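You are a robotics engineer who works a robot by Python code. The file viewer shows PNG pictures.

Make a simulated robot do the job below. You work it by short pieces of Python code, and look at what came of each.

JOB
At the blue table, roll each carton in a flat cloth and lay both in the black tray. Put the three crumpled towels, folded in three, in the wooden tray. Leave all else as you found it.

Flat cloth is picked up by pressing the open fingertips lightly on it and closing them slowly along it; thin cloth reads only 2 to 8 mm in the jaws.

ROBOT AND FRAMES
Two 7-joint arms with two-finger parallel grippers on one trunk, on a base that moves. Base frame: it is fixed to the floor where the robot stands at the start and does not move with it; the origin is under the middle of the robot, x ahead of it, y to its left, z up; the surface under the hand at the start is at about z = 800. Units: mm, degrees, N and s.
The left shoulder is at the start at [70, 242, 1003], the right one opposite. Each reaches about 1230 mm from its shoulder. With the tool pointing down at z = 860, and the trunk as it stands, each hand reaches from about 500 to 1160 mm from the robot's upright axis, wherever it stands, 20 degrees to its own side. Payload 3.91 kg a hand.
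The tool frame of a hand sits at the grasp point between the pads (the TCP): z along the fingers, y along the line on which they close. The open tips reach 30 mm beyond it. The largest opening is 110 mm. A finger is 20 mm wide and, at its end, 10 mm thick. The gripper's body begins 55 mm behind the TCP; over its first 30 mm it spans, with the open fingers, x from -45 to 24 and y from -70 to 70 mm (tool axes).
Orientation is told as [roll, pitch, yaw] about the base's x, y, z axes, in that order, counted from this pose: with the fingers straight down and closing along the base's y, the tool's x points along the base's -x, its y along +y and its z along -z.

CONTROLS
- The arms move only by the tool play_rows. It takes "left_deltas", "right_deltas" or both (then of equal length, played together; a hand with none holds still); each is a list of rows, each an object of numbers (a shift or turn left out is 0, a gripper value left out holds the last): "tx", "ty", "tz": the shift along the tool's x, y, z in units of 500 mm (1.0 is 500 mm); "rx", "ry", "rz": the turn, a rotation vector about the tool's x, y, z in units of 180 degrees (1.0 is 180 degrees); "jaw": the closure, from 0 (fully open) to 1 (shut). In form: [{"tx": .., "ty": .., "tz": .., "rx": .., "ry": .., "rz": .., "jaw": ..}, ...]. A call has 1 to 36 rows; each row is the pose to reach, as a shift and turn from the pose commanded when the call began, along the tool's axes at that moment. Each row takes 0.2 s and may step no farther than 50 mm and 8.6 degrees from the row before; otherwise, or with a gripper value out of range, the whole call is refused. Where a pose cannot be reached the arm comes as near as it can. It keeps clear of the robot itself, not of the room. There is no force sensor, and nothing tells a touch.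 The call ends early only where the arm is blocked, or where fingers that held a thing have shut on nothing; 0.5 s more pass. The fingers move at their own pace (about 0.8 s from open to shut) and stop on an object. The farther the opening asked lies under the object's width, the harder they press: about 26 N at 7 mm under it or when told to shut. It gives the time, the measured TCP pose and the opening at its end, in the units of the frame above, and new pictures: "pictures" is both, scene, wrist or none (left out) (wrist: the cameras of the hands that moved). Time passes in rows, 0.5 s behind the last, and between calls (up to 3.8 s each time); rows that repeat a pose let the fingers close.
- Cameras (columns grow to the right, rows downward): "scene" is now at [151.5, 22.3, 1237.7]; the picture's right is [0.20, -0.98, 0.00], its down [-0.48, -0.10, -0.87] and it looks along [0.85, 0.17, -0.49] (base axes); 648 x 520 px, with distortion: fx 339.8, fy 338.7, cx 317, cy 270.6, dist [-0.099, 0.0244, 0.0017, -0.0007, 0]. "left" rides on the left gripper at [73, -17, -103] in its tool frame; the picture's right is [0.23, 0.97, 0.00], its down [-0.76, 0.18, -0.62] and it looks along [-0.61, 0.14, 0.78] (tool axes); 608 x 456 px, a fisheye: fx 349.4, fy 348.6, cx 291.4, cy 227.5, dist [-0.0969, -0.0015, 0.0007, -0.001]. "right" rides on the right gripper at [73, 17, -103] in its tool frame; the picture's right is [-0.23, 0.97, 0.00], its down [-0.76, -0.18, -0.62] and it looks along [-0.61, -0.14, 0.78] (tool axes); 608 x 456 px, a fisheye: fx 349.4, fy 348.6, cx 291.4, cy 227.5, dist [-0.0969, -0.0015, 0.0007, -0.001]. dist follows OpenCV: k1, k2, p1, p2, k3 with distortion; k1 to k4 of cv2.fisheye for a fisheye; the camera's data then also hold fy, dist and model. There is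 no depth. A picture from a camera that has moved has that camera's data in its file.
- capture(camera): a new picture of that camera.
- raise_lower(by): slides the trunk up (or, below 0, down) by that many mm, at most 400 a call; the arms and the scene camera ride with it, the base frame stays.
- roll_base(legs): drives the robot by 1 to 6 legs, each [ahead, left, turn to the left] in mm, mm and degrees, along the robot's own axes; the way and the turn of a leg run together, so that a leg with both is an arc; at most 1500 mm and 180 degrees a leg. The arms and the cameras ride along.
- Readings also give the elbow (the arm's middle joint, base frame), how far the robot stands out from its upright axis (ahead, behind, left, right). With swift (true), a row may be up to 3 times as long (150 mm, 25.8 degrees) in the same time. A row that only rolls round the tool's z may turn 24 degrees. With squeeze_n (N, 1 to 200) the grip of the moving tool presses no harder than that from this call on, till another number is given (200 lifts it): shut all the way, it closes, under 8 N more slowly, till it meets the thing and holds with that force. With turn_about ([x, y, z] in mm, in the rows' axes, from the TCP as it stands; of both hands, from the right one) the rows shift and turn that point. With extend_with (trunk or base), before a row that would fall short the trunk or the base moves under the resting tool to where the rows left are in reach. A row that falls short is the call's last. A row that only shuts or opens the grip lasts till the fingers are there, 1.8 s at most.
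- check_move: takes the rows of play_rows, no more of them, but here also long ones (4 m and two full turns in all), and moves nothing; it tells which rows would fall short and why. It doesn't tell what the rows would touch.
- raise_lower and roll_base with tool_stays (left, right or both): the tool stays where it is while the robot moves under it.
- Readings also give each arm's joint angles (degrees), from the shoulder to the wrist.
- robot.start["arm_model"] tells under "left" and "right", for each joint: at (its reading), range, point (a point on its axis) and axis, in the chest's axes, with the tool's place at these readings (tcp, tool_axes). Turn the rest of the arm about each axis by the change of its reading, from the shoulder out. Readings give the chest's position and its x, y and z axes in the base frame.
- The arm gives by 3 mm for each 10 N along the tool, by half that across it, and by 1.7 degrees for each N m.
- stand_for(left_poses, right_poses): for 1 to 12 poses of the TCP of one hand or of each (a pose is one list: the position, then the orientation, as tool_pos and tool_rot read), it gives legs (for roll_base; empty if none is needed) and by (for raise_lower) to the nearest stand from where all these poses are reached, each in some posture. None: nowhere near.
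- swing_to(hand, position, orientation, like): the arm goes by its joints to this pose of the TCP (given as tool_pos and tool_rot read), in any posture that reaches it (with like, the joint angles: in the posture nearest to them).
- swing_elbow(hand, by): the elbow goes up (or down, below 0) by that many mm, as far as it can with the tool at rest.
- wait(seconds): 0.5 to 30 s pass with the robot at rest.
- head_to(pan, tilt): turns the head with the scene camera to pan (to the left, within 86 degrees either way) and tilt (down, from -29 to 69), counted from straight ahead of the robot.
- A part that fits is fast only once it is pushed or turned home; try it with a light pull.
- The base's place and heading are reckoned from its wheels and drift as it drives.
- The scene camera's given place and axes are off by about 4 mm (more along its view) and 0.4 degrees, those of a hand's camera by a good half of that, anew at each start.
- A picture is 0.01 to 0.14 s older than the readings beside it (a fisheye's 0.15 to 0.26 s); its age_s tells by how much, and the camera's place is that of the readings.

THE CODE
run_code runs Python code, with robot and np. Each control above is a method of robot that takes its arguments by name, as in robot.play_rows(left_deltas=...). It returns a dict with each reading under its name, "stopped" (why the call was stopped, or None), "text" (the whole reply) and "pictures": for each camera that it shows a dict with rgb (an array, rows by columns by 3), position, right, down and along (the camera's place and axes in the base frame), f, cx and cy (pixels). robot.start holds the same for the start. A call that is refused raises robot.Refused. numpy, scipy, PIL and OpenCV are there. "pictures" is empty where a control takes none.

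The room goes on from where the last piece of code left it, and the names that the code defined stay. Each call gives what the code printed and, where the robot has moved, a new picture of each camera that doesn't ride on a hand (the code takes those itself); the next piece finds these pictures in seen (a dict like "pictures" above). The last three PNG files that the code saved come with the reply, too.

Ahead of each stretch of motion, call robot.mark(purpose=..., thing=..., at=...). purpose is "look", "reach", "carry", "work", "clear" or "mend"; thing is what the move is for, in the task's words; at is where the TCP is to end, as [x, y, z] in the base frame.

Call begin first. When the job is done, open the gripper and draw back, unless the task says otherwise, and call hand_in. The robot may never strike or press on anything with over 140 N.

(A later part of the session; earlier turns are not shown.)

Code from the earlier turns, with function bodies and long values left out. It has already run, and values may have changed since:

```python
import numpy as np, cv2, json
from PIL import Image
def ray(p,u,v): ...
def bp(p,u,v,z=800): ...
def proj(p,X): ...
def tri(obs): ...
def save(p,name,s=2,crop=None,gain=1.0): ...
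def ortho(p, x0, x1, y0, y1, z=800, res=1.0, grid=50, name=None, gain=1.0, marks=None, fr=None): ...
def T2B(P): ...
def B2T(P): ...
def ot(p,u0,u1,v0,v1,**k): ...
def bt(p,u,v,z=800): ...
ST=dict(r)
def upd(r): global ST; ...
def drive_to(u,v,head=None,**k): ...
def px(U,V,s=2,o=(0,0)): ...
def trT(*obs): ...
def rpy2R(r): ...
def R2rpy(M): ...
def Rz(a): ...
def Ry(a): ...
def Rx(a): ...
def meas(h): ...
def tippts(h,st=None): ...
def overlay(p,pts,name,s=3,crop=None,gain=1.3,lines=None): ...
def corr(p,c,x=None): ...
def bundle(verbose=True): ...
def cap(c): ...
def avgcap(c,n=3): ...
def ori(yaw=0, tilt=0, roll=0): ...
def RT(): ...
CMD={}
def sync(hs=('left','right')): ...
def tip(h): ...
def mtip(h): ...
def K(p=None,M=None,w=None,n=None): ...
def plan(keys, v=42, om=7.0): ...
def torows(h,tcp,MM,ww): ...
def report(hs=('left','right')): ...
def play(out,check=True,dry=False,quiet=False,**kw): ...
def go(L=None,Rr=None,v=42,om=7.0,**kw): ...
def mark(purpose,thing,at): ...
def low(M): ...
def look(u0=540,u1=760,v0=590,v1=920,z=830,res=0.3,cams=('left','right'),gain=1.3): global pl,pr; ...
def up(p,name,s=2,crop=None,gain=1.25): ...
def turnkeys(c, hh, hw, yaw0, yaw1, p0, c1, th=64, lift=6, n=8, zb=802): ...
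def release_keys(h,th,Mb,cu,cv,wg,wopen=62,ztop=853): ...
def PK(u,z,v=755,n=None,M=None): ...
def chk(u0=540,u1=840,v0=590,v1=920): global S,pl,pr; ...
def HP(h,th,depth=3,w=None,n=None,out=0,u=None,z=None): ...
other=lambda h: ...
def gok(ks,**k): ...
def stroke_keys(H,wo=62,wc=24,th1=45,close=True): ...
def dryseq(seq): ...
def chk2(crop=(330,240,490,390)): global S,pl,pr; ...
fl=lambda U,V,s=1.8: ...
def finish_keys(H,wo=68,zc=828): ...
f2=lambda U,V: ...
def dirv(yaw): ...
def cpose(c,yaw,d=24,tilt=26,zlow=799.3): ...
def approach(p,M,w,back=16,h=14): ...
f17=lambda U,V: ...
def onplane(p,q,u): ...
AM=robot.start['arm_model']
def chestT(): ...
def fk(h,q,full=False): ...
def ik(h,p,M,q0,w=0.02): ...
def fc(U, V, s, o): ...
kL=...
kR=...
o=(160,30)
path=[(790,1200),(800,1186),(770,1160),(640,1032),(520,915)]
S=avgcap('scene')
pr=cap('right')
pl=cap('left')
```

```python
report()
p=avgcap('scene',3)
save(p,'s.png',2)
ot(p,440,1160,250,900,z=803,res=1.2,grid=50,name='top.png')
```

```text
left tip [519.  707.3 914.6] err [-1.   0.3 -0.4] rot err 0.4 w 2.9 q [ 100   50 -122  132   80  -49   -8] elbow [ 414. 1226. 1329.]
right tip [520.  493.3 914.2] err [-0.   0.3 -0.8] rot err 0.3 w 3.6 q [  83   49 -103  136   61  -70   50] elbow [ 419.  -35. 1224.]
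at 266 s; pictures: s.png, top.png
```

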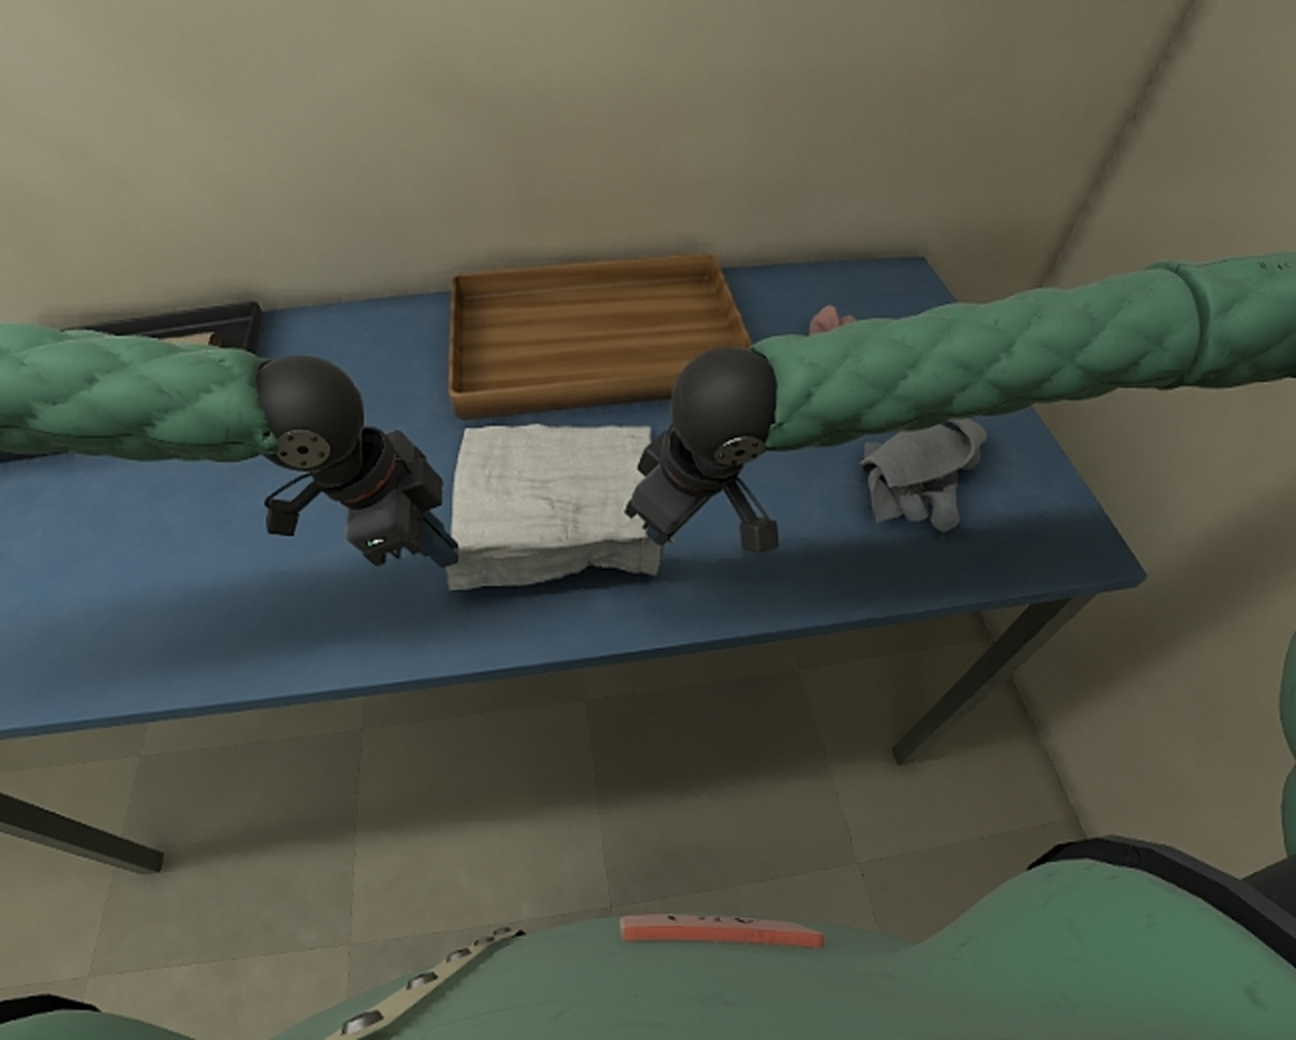

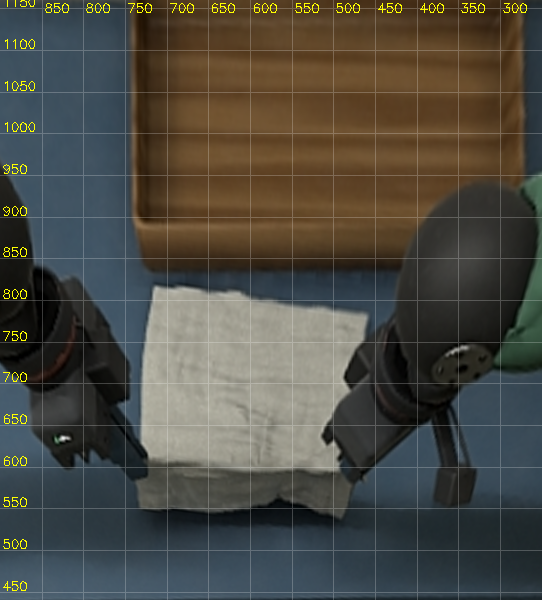

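```python
pl=avgcap('left'); pr=avgcap('right')
up(pl,'l.png',2); up(pr,'r.png',2)
save(p,'s.png',6,crop=(200,195,360,315),gain=1.2)
```

```text
at 266 s; pictures: l.png, r.png, s.png
```

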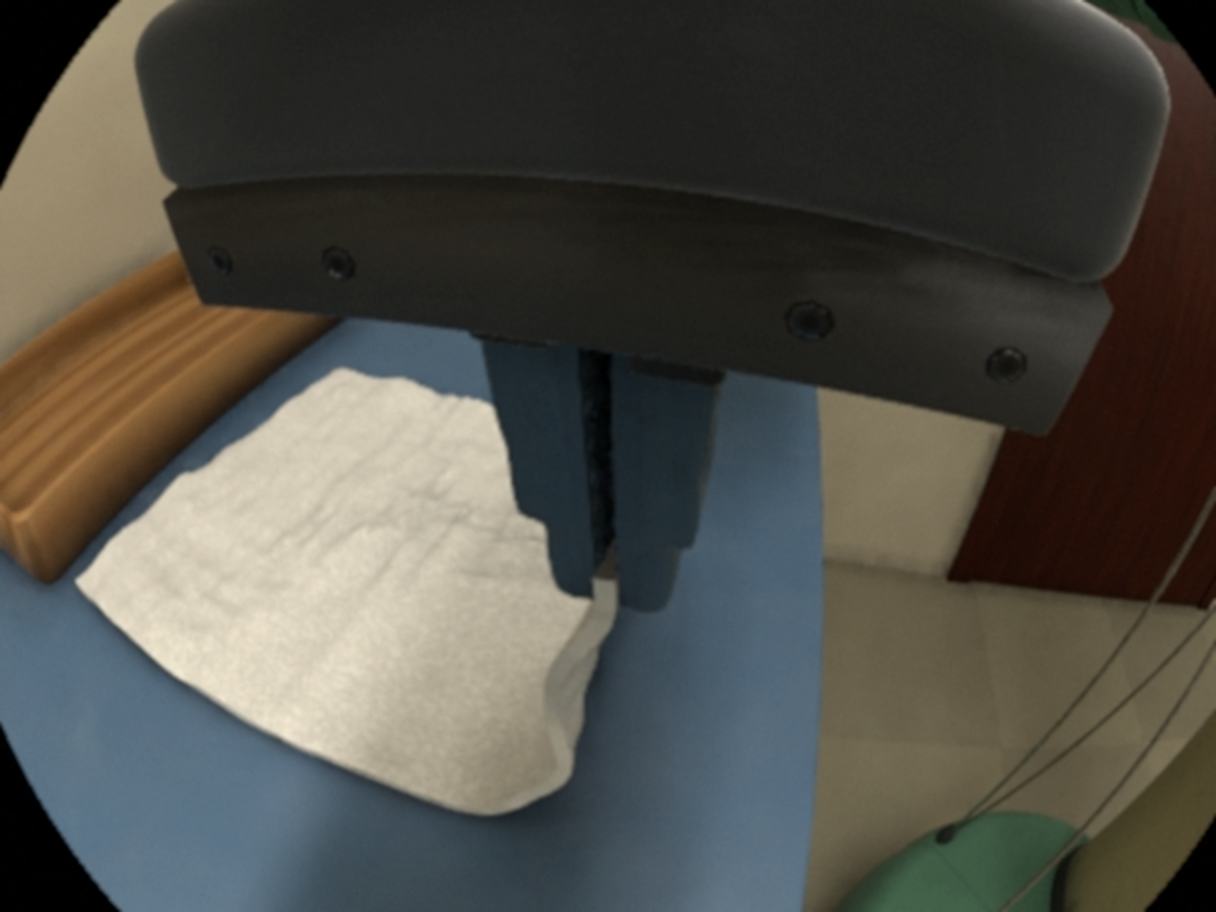

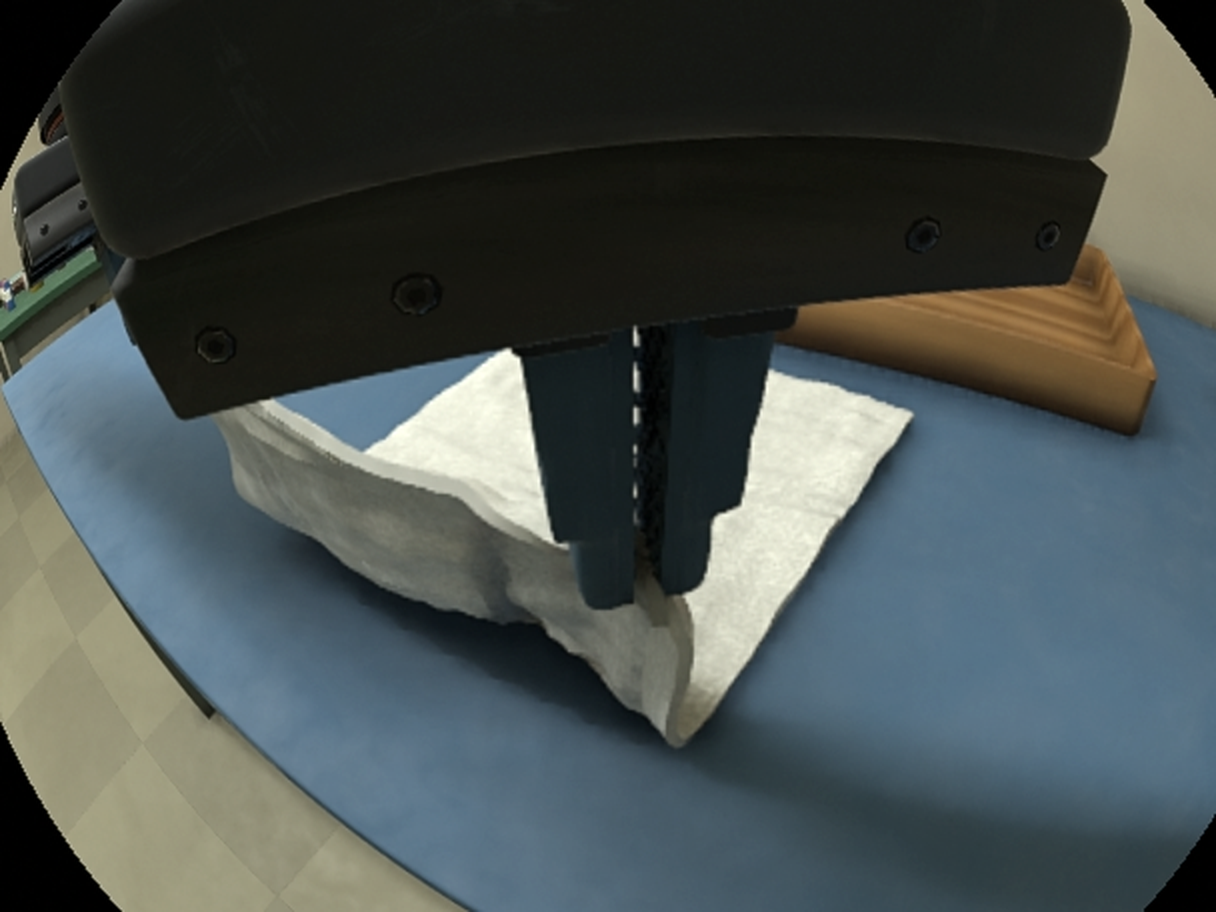

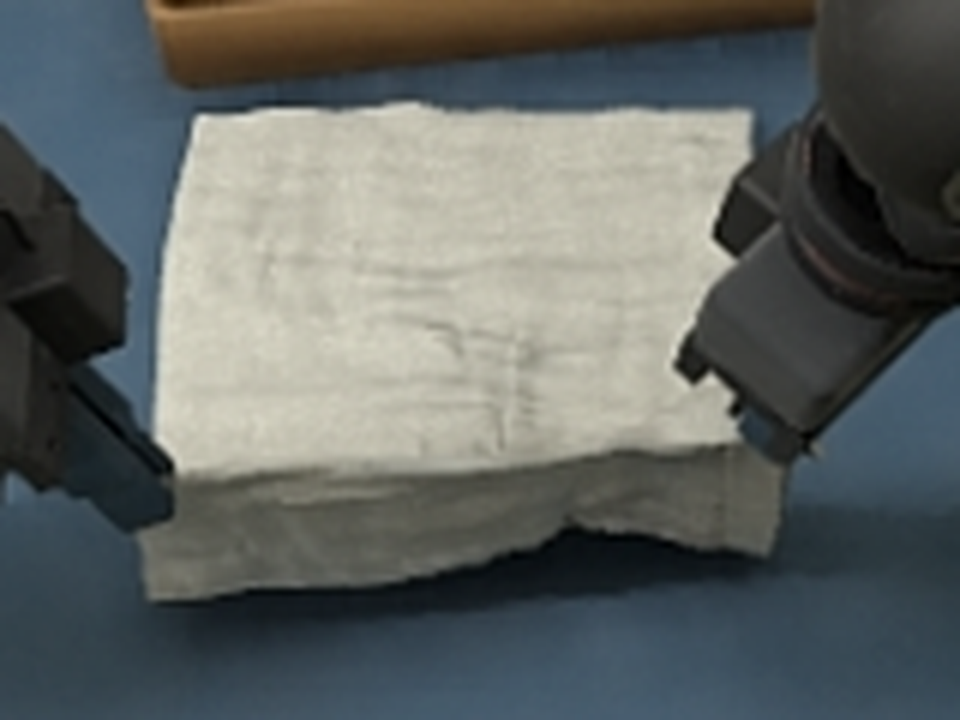

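```python
mark('work','white towel',(490,600,985))
Lk=[K((484,714,985),n=7)]; Rk=[K((490,495,980),n=7)]
go(Lk,Rk,dry=True)
go(Lk,Rk)
p=avgcap('scene',3)
save(p,'s.png',6,crop=(200,195,360,335),gain=1.2)
ot(p,440,900,380,820,z=803,res=0.6,grid=50,name='top.png')
pl=avgcap('left'); pr=avgcap('right')
a=ot(pl,460,880,420,780,z=803,res=0.6,grid=20); b=ot(pr,460,880,420,780,z=803,res=0.6,grid=20)
Image.fromarray(np.hstack([a,b])).save('lr.png')
```

```text
CHECK: 7 every row is in reach
rows 7 clock 267.4
left tip [482.8 714.2 984.9] err [-1.2  0.2 -0.1] rot err 0.4 w 2.9 q [ 106   53 -120  138   85  -53   -7] elbow [ 384. 1248. 1362.]
right tip [488.9 495.2 978.8] err [-1.1  0.2 -1.2] rot err 0.2 w 3.6 q [  87   50 -100  141   67  -74   52] elbow [ 417.  -40. 1256.]
at 268 s; pictures: scene, s.png, top.png, lr.png
```

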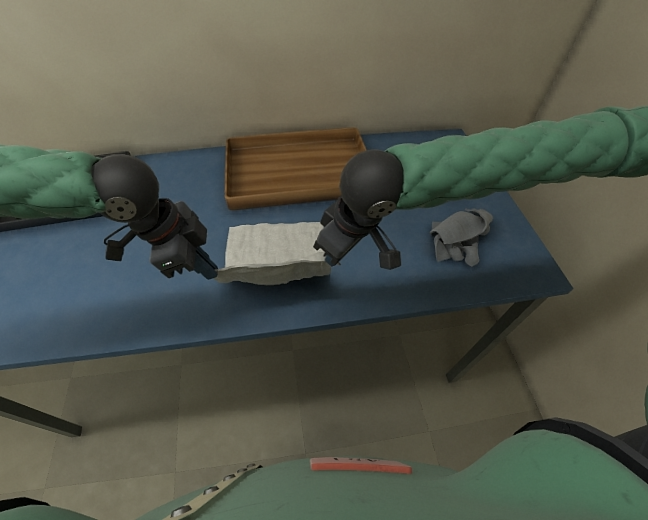

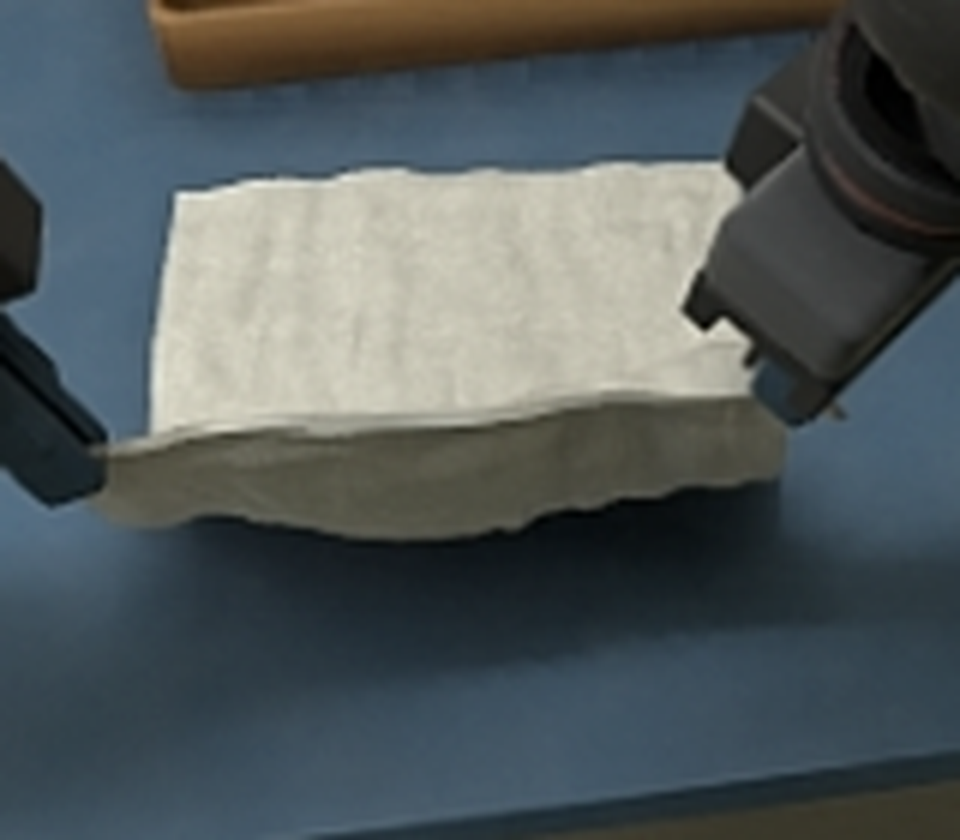

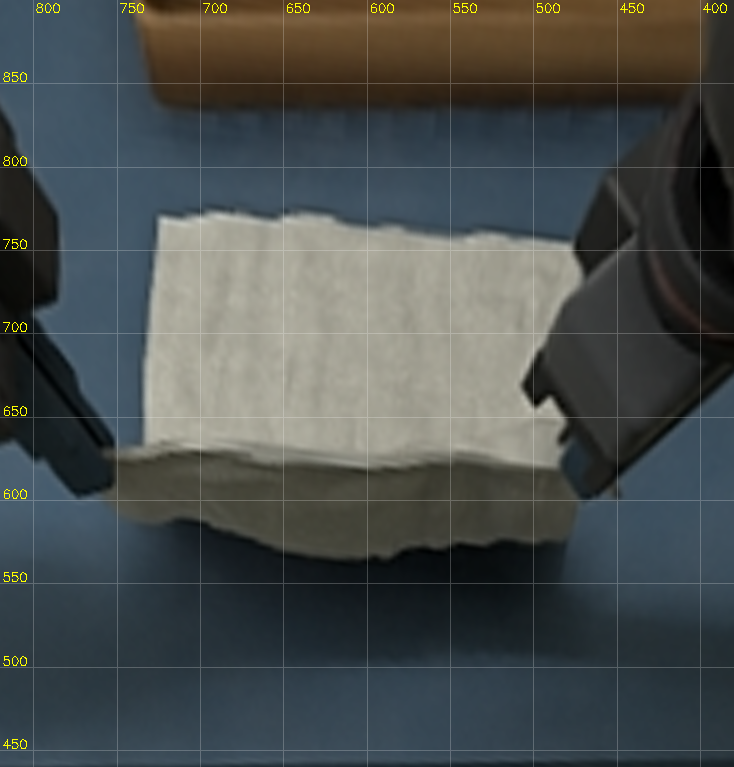

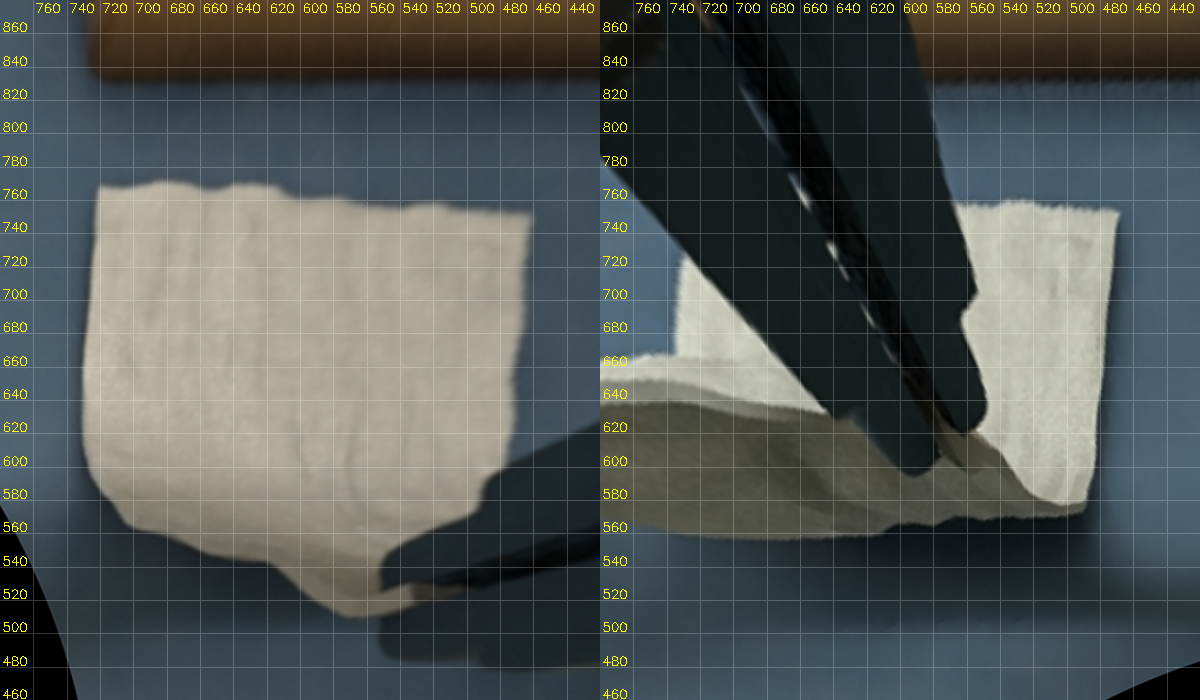

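```python
ML0=CMD['left'][1].copy(); MR0=CMD['right'][1].copy()
mark('work','white towel',(610,605,832))
Lk=[K((497,721,925),Ry(5)@ML0,n=4),K((545,720,885),Ry(20)@ML0,n=4),K((612,716,832),Ry(35)@ML0,n=5)]
Rk=[K((486,502,922),Ry(5)@MR0,n=4),K((532,501,883),Ry(20)@MR0,n=4),K((597,496,832),Ry(35)@MR0,n=5)]
go(Lk,Rk,dry=True)
go(Lk,Rk)
def look3(u0=460,u1=820,v0=420,v1=780,z=806,res=0.6,gain=1.1):
    global p,pl,pr
    p=avgcap('scene',3); pl=avgcap('left'); pr=avgcap('right')
    a=ot(pl,u0,u1,v0,v1,z=z,res=res,grid=20,gain=gain); b=ot(pr,u0,u1,v0,v1,z=z,res=res,grid=20,gain=gain)
    Image.fromarray(np.hstack([a,b])).save('lr.png')
    ot(p,u0,u1,v0,v1,z=z,res=res*0.7,grid=20,name='top.png',gain=gain)
    def u_(q): return cv2.resize(np.clip(q['rgb'][::-1,::-1]*1.15,0,255).astype(np.uint8),None,fx=1.5,fy=1.5,interpolation=cv2.INTER_CUBIC)
    Image.fromarray(np.hstack([u_(pl),u_(pr)])).save('hands.png')
look3()
```

```text
CHECK: 13 every row is in reach
rows 13 clock 271.1
left tip [611.8 715.8 831.5] err [-0.2 -0.2 -0.5] rot err 0.5 w 2.9 q [  88   40 -117   99  126  -67  -42] elbow [ 478. 1155. 1247.]
right tip [597.6 496.4 831. ] err [ 0.6  0.4 -1. ] rot err 0.2 w 3.6 q [  78   40 -101  106  101  -75   23] elbow [ 464.   26. 1179.]
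at 271 s; pictures: scene, lr.png, top.png, hands.png
```

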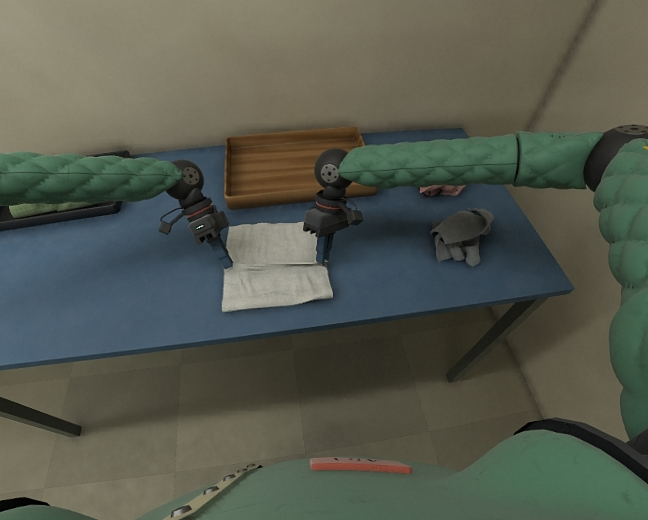

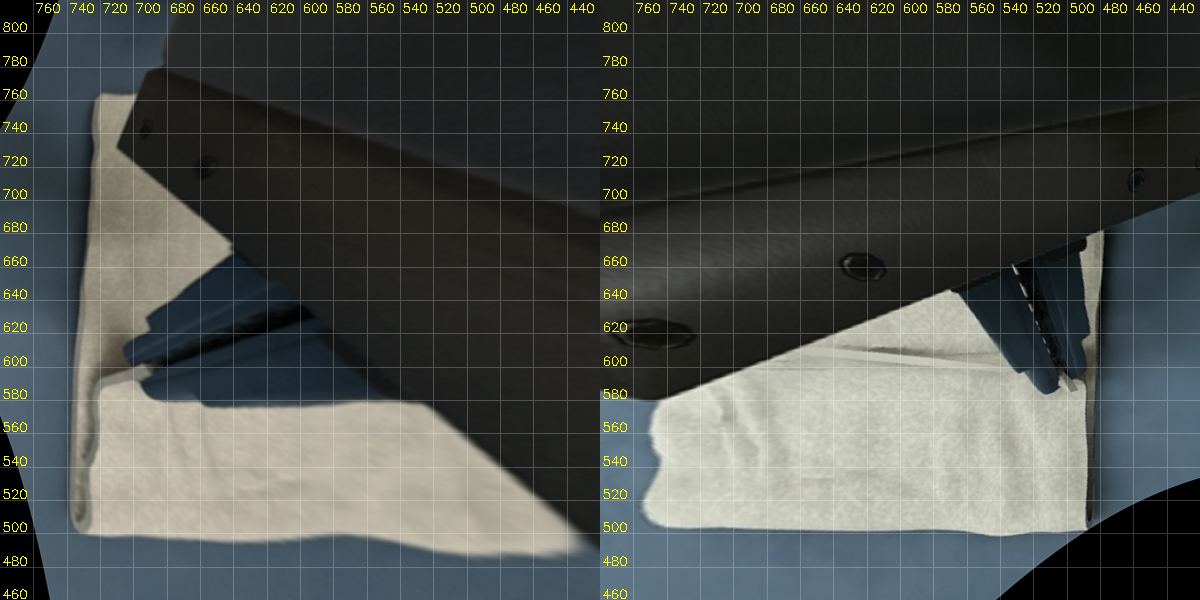

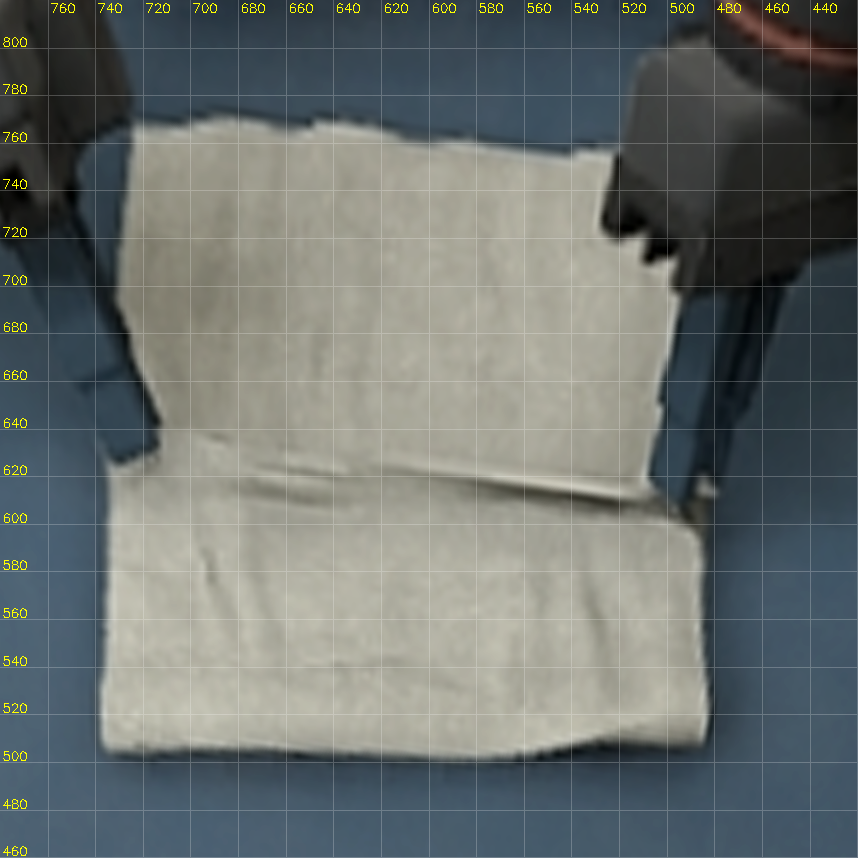

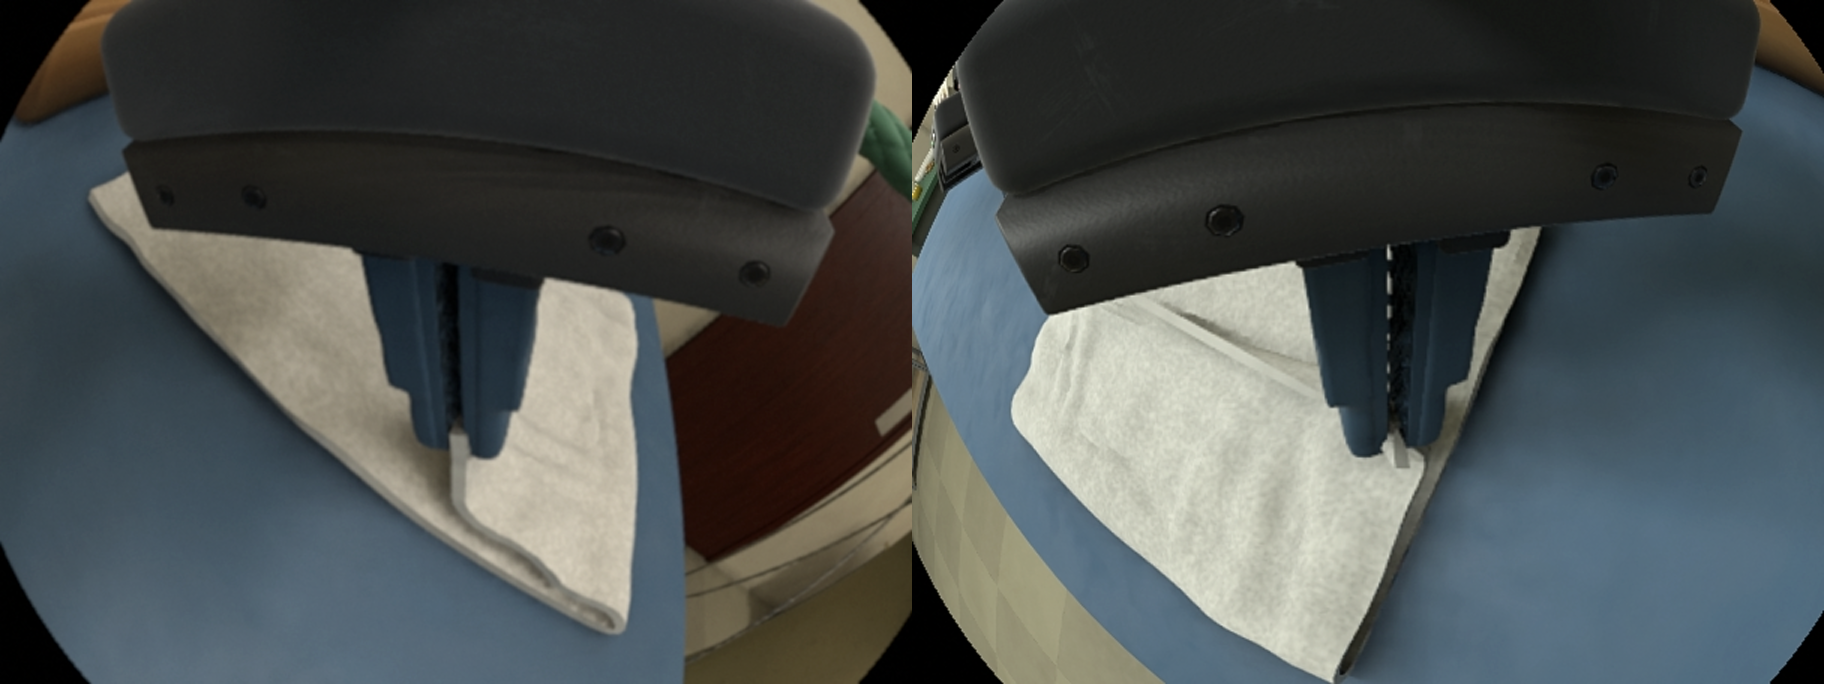

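```python
for yl,yr in ((-135,130),(-120,115)):
    pL,ML=cpose((768,722),yl,d=24,tilt=26); pR,MR=cpose((752,463),yr,d=24,tilt=26)
    print(pL,pR)
    print(ik('left',pL,ML,ST['left_joint angles'])); print(ik('right',pR,MR,ST['right_joint angles']))
    for a in (-30,-60):
        print(a,ik('left',np.array([525,715,832.]),Ry(a)@ML,ST['left_joint angles'])); print(ik('right',np.array([520,495,832.]),Ry(a)@MR,ST['right_joint angles']))
print(AM['left']['range'],AM['right']['range'])
```

```text
[751.02943725 705.02943725 803.68371147] [736.57309737 481.38506663 803.68371147]
(array([  83.13883227,   34.07561583, -110.19553778,   84.00901501,
        115.18523973,  -65.05945784,  -95.49800745]), np.float64(0.010041569213034248))
(array([ 70.6268029 ,  37.33994075, -91.17105946,  87.41199447,
       101.35313342, -72.75238626, -85.12167718]), np.float64(0.0200246523439735))
-30 (array([  83.4746421 ,   52.37407168, -115.64946061,  130.61422703,
         54.90185536,  -50.87359625,  -50.8039421 ]), np.float64(0.01787621003753683))
(array([  82.98995256,   49.42525424, -115.74986498,  131.2119408 ,
         50.73115949,  -50.88639222,  -40.95859508]), np.float64(0.012567614961332026))
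-60 (array([  69.91848732,   55.12276632, -112.54107069,  137.1897879 ,
          6.11974766,  -60.11173398,  -35.75439598]), np.float64(0.029840792097242483))
(array([  78.00140897,   48.74431833, -122.69975162,  137.15294074,
          1.80049495,  -62.00524095,  -21.21282985]), np.float64(0.021005052154777697))
[756.         701.21539031 803.68371147] [741.85716172 484.75138689 803.68371147]
(array([  83.43712744,   35.93595998, -110.73810443,   86.62374292,
        114.29009996,  -57.80549207,  -81.28051351]), np.float64(0.0074083379594979066))
(array([ 70.52609964,  39.22774082, -91.58333162,  90.06919839,
        99.49682047, -65.73205623, -70.37618067]), np.float64(0.018319740102219276))
-30 (array([  76.35841776,   56.00423146, -109.6506795 ,  132.02029487,
         47.05917537,  -48.94172462,  -36.64305817]), np.float64(0.022911051887878727))
(array([  77.22726535,   52.57246844, -111.55953904,  132.72373349,
         41.57223592,  -49.41050207,  -25.36747458]), np.float64(0.01304134030222877))
-60 (array([  61.26357968,   58.22180823, -105.70186226,  136.86728489,
         -2.27504877,  -55.32209367,  -23.15805739]), np.float64(0.03503515467653937))
(array([  69.33950517,   52.69850489, -116.05838119,  136.82961441,
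         -7.38352663,  -58.9494282 ,   -9.65540348]), np.float64(0.023745145500704428))
[[-66.0, 170.0], [-23.0, 147.0], [-147.0, 147.0], [2.0, 144.0], [-164.0, 164.0], [-115.0, 115.0], [-172.0, 172.0]] [[-66.0, 170.0], [-23.0, 147.0], [-147.0, 147.0], [2.0, 144.0], [-164.0, 164.0], [-115.0, 115.0], [-172.0, 172.0]]
at 271 s; pictures: none, as the robot has not moved
```

```python
pL,ML=cpose((768,722),-128,d=24,tilt=26); pR,MR=cpose((752,463),122,d=24,tilt=26)
ML1=CMD['left'][1].copy(); MR1=CMD['right'][1].copy()
mark('clear','white towel',(640,605,835))
Lk=[K((616,716,826),w=8,n=2),K((630,717,826),w=26,n=3),K((665,716,848),w=34,n=3)]
Rk=[K((601,495,826),w=8,n=2),K((615,492,826),w=26,n=3),K((650,490,848),w=34,n=3)]
go(Lk,Rk)
mark('reach','white towel',(745,595,818))
Lk=[K(pL+[0,0,16],ML,w=40,n=7)]; Rk=[K(pR+[0,0,16],MR,w=40,n=7)]
go(Lk,Rk)
look3(z=803)
```

```text
rows 8 clock 273.3
left tip [664.5 716.2 848.3] err [-0.5  0.2  0.3] rot err 0.2 w 33.9 q [  88   37 -115   92  128  -72  -44] elbow [ 493. 1134. 1251.]
right tip [650.1 489.7 847.2] err [ 0.1 -0.3 -0.8] rot err 0.3 w 34.2 q [  79   39 -100  100  104  -78   18] elbow [ 476.   39. 1189.]
rows 13 clock 276.3
left tip [752.8 702.8 819.6] err [-0.5 -0.3 -0.1] rot err 0.1 w 39.9 q [  83   36 -108   88  113  -63  -87] elbow [ 495. 1126. 1217.]
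right tip [739.9 483.2 818.9] err [ 0.6 -0.1 -0.7] rot err 0.4 w 40.2 q [ 71  40 -90  91 100 -70 -76] elbow [ 459.   34. 1139.]
at 276 s; pictures: scene, lr.png, top.png, hands.png
```

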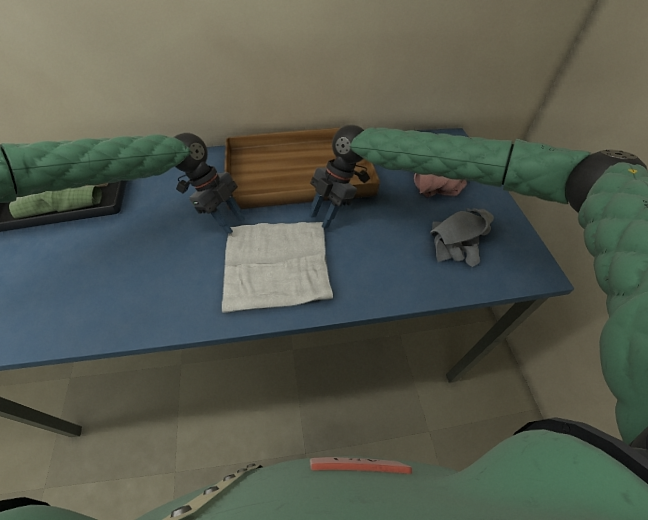

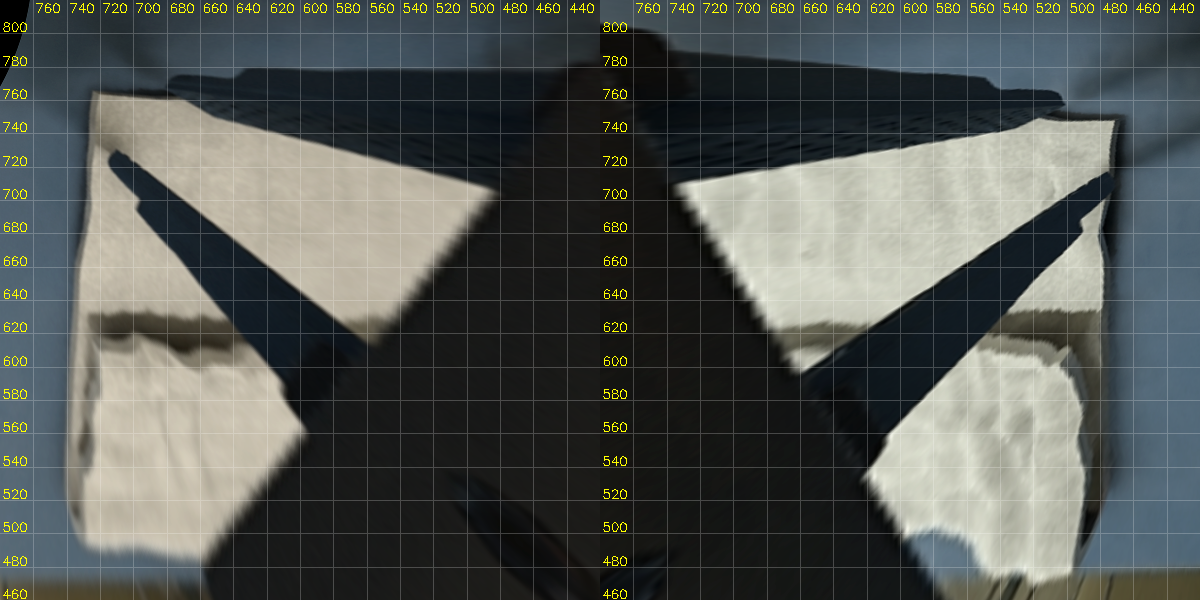

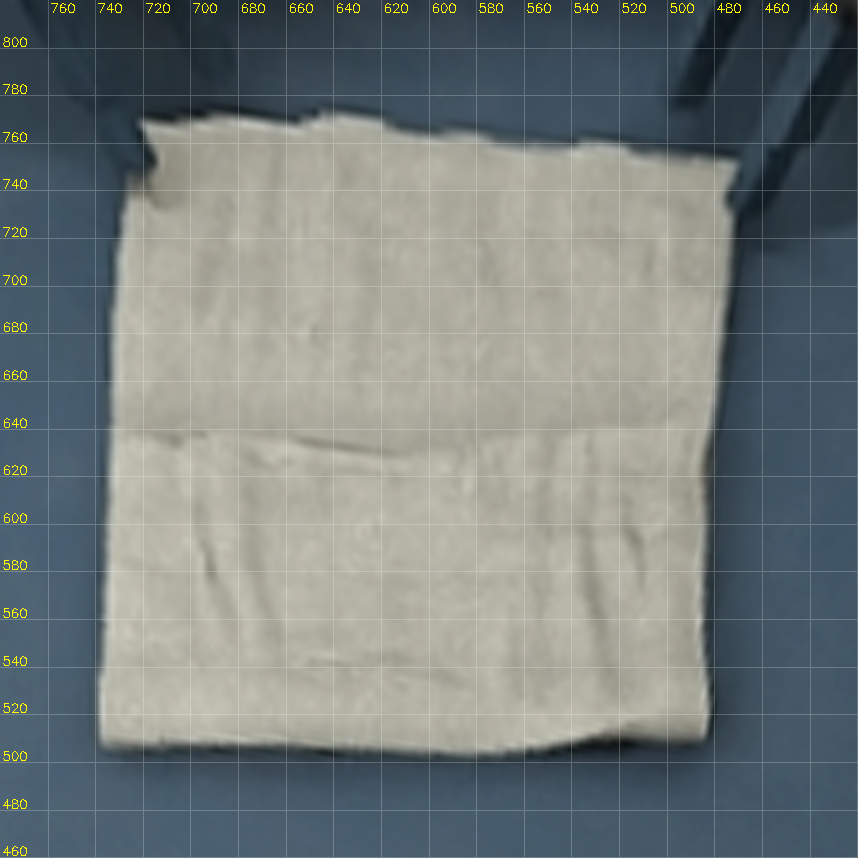

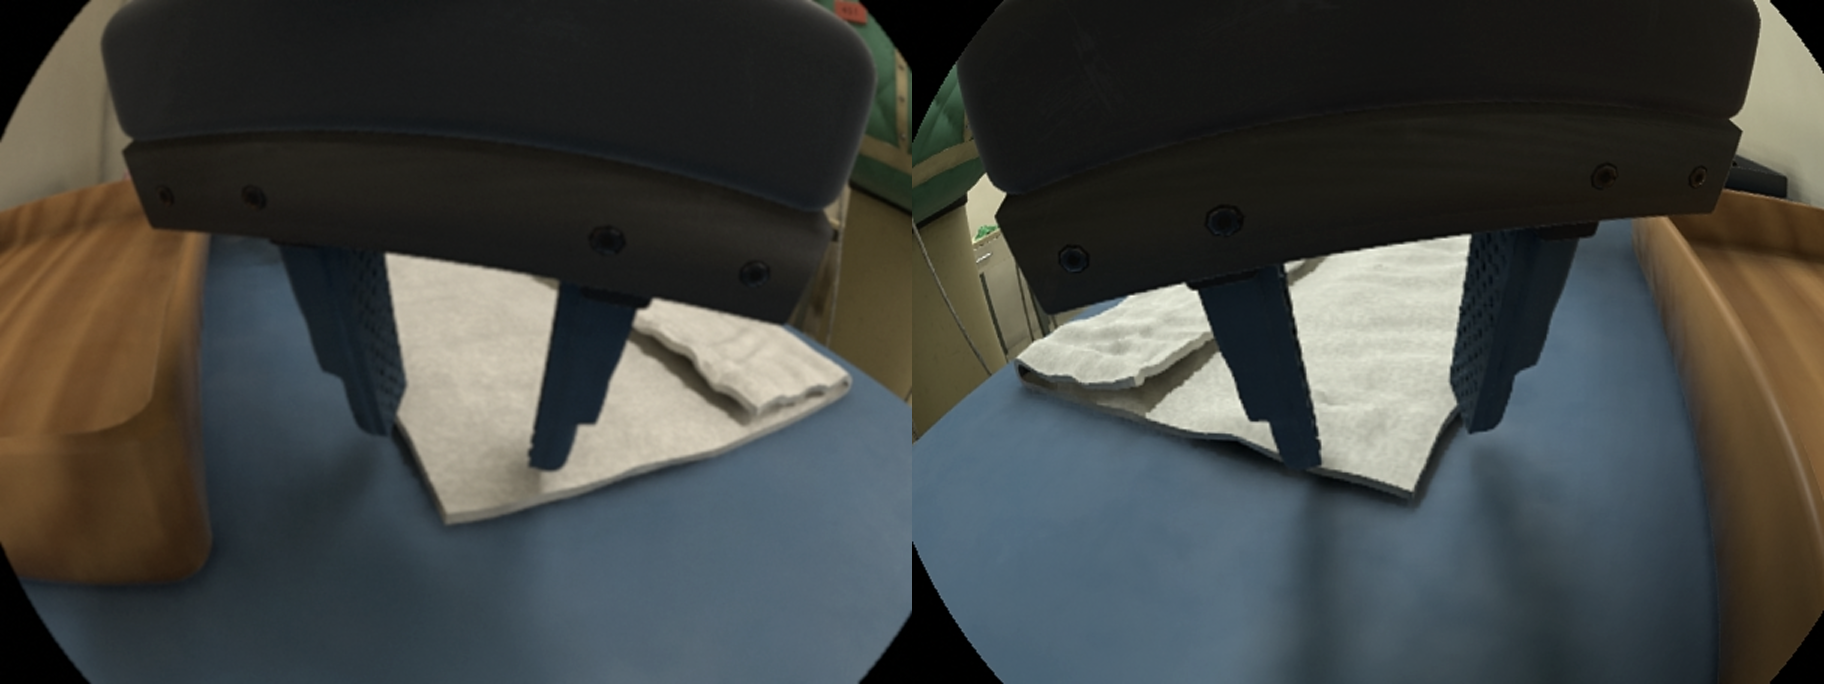

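```python
sync()
pL,_=cpose((767,723),-135,d=24,tilt=26); pR,_=cpose((750,470),128,d=24,tilt=26)
print(pL,pR)
go([K(pL+[0,0,5],ML,n=2),K(pL,ML,n=2),K(n=1)],[K(pR+[0,0,5],MR,n=2),K(pR,MR,n=2),K(n=1)])
go([K(w=0,n=8),K(n=2)],[K(w=0,n=8),K(n=2)],squeeze_n=200)
look3(z=803)
```

```text
[750.02943725 706.02943725 803.68371147] [735.22412459 488.91225809 803.68371147]
rows 5 clock 277.4
left tip [750.2 706.4 806.9] err [0.2 0.4 3.2] rot err 0.1 w 39.9 q [  83   36 -109   87  113  -62  -87] elbow [ 495. 1125. 1214.]
right tip [734.3 488.8 805.8] err [-1.  -0.1  2.1] rot err 0.3 w 40.3 q [ 71  39 -91  91 100 -69 -76] elbow [ 461.   39. 1134.]
rows 10 clock 285.8
left tip [750.6 706.  807. ] err [ 0.6 -0.   3.3] rot err 0.6 w 2.9 q [  83   36 -109   87  113  -62  -87] elbow [ 493. 1128. 1211.]
right tip [734.8 489.1 805.6] err [-0.4  0.2  1.9] rot err 0.4 w 6.1 q [ 71  39 -91  91 100 -68 -76] elbow [ 460.   37. 1133.]
at 286 s; pictures: scene, lr.png, top.png, hands.png
```

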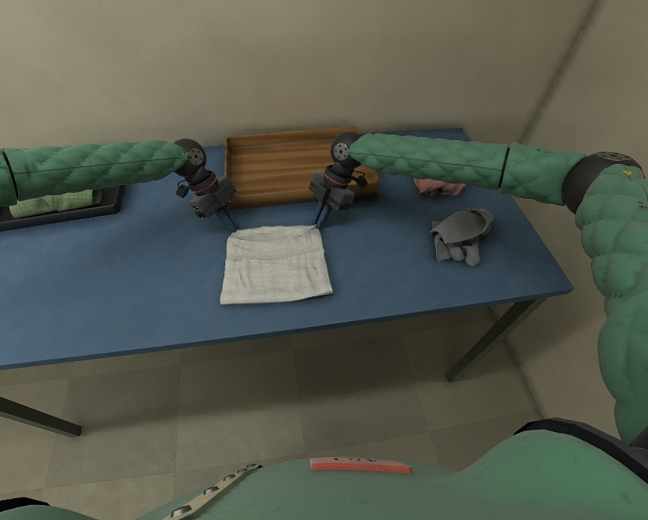

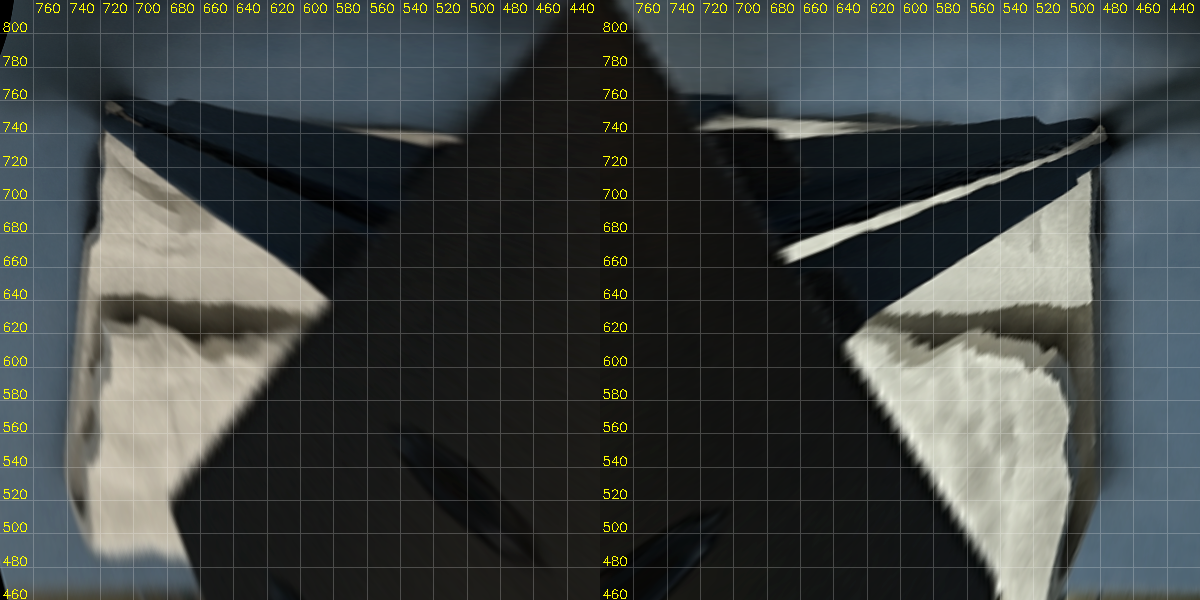

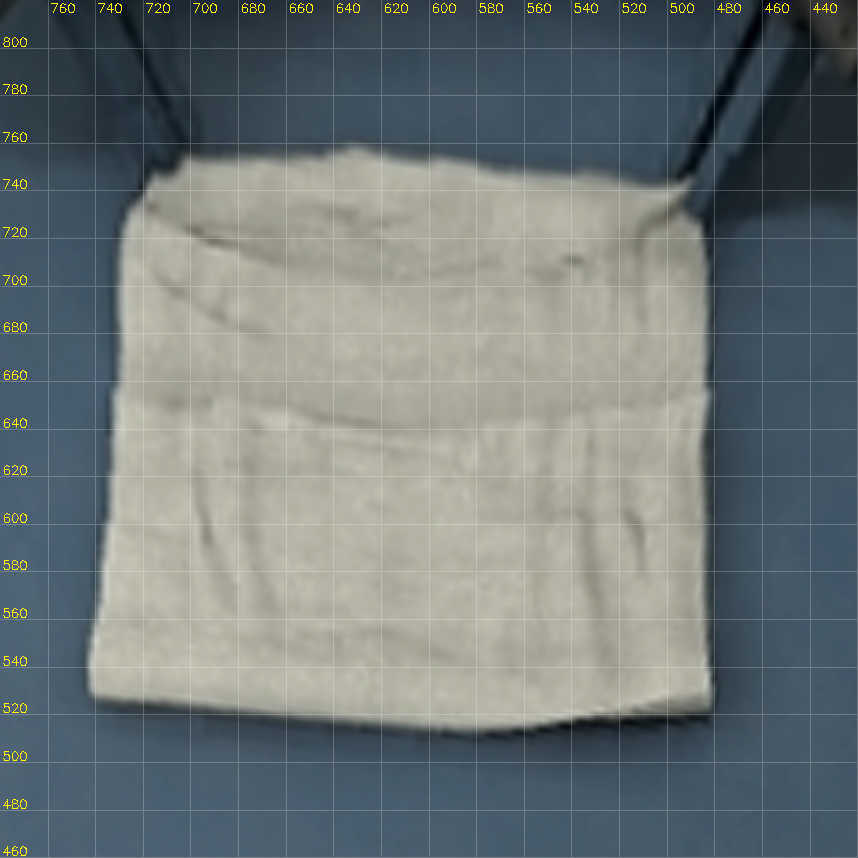

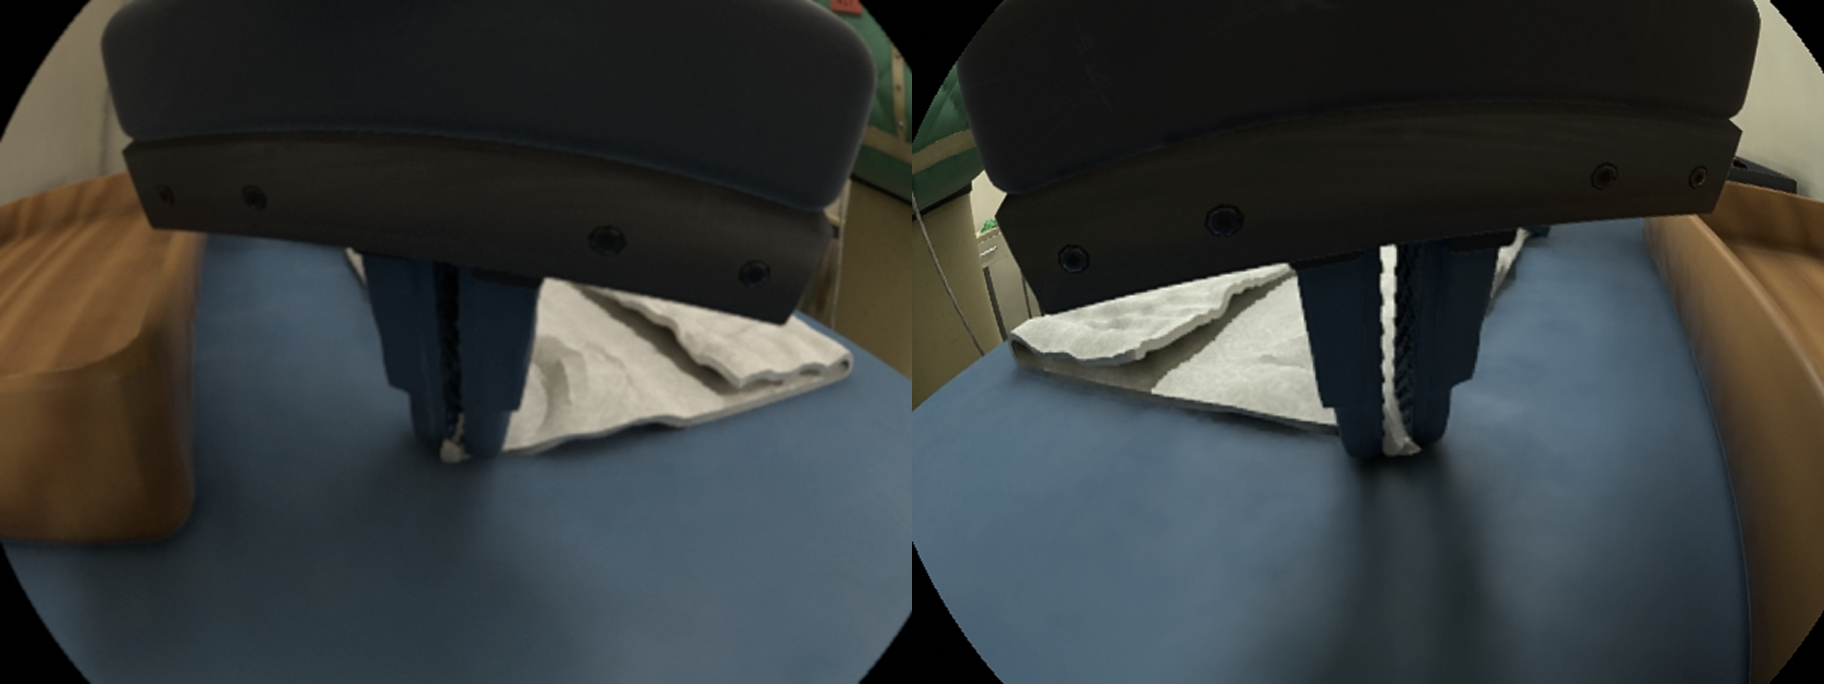

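```python
mark('work','white towel',(545,610,836))
Lk=[K((735,707,845),Ry(-5)@ML,n=3),K((690,711,888),Ry(-18)@ML,n=3),K((630,715,896),Ry(-32)@ML,n=3),K((580,718,868),Ry(-44)@ML,n=3),K((548,720,836),Ry(-50)@ML,n=3)]
Rk=[K((722,490,845),Ry(-5)@MR,n=3),K((680,494,886),Ry(-18)@MR,n=3),K((622,498,894),Ry(-32)@MR,n=3),K((573,501,868),Ry(-44)@MR,n=3),K((541,502,836),Ry(-50)@MR,n=3)]
go(Lk,Rk)
look3(u0=440,u1=760,z=812)
```

```text
rows 15 clock 289.2
left tip [547.  720.1 836.2] err [-1.   0.1  0.2] rot err 0.2 w 2.6 q [  76   56 -114  135   20  -53  -32] elbow [ 363. 1261. 1188.]
right tip [540.4 502.4 837.4] err [-0.6  0.4  1.4] rot err 0.2 w 4.0 q [ 59  54 -96 135  19 -59 -34] elbow [ 338.  -66. 1098.]
at 289 s; pictures: scene, lr.png, top.png, hands.png
```

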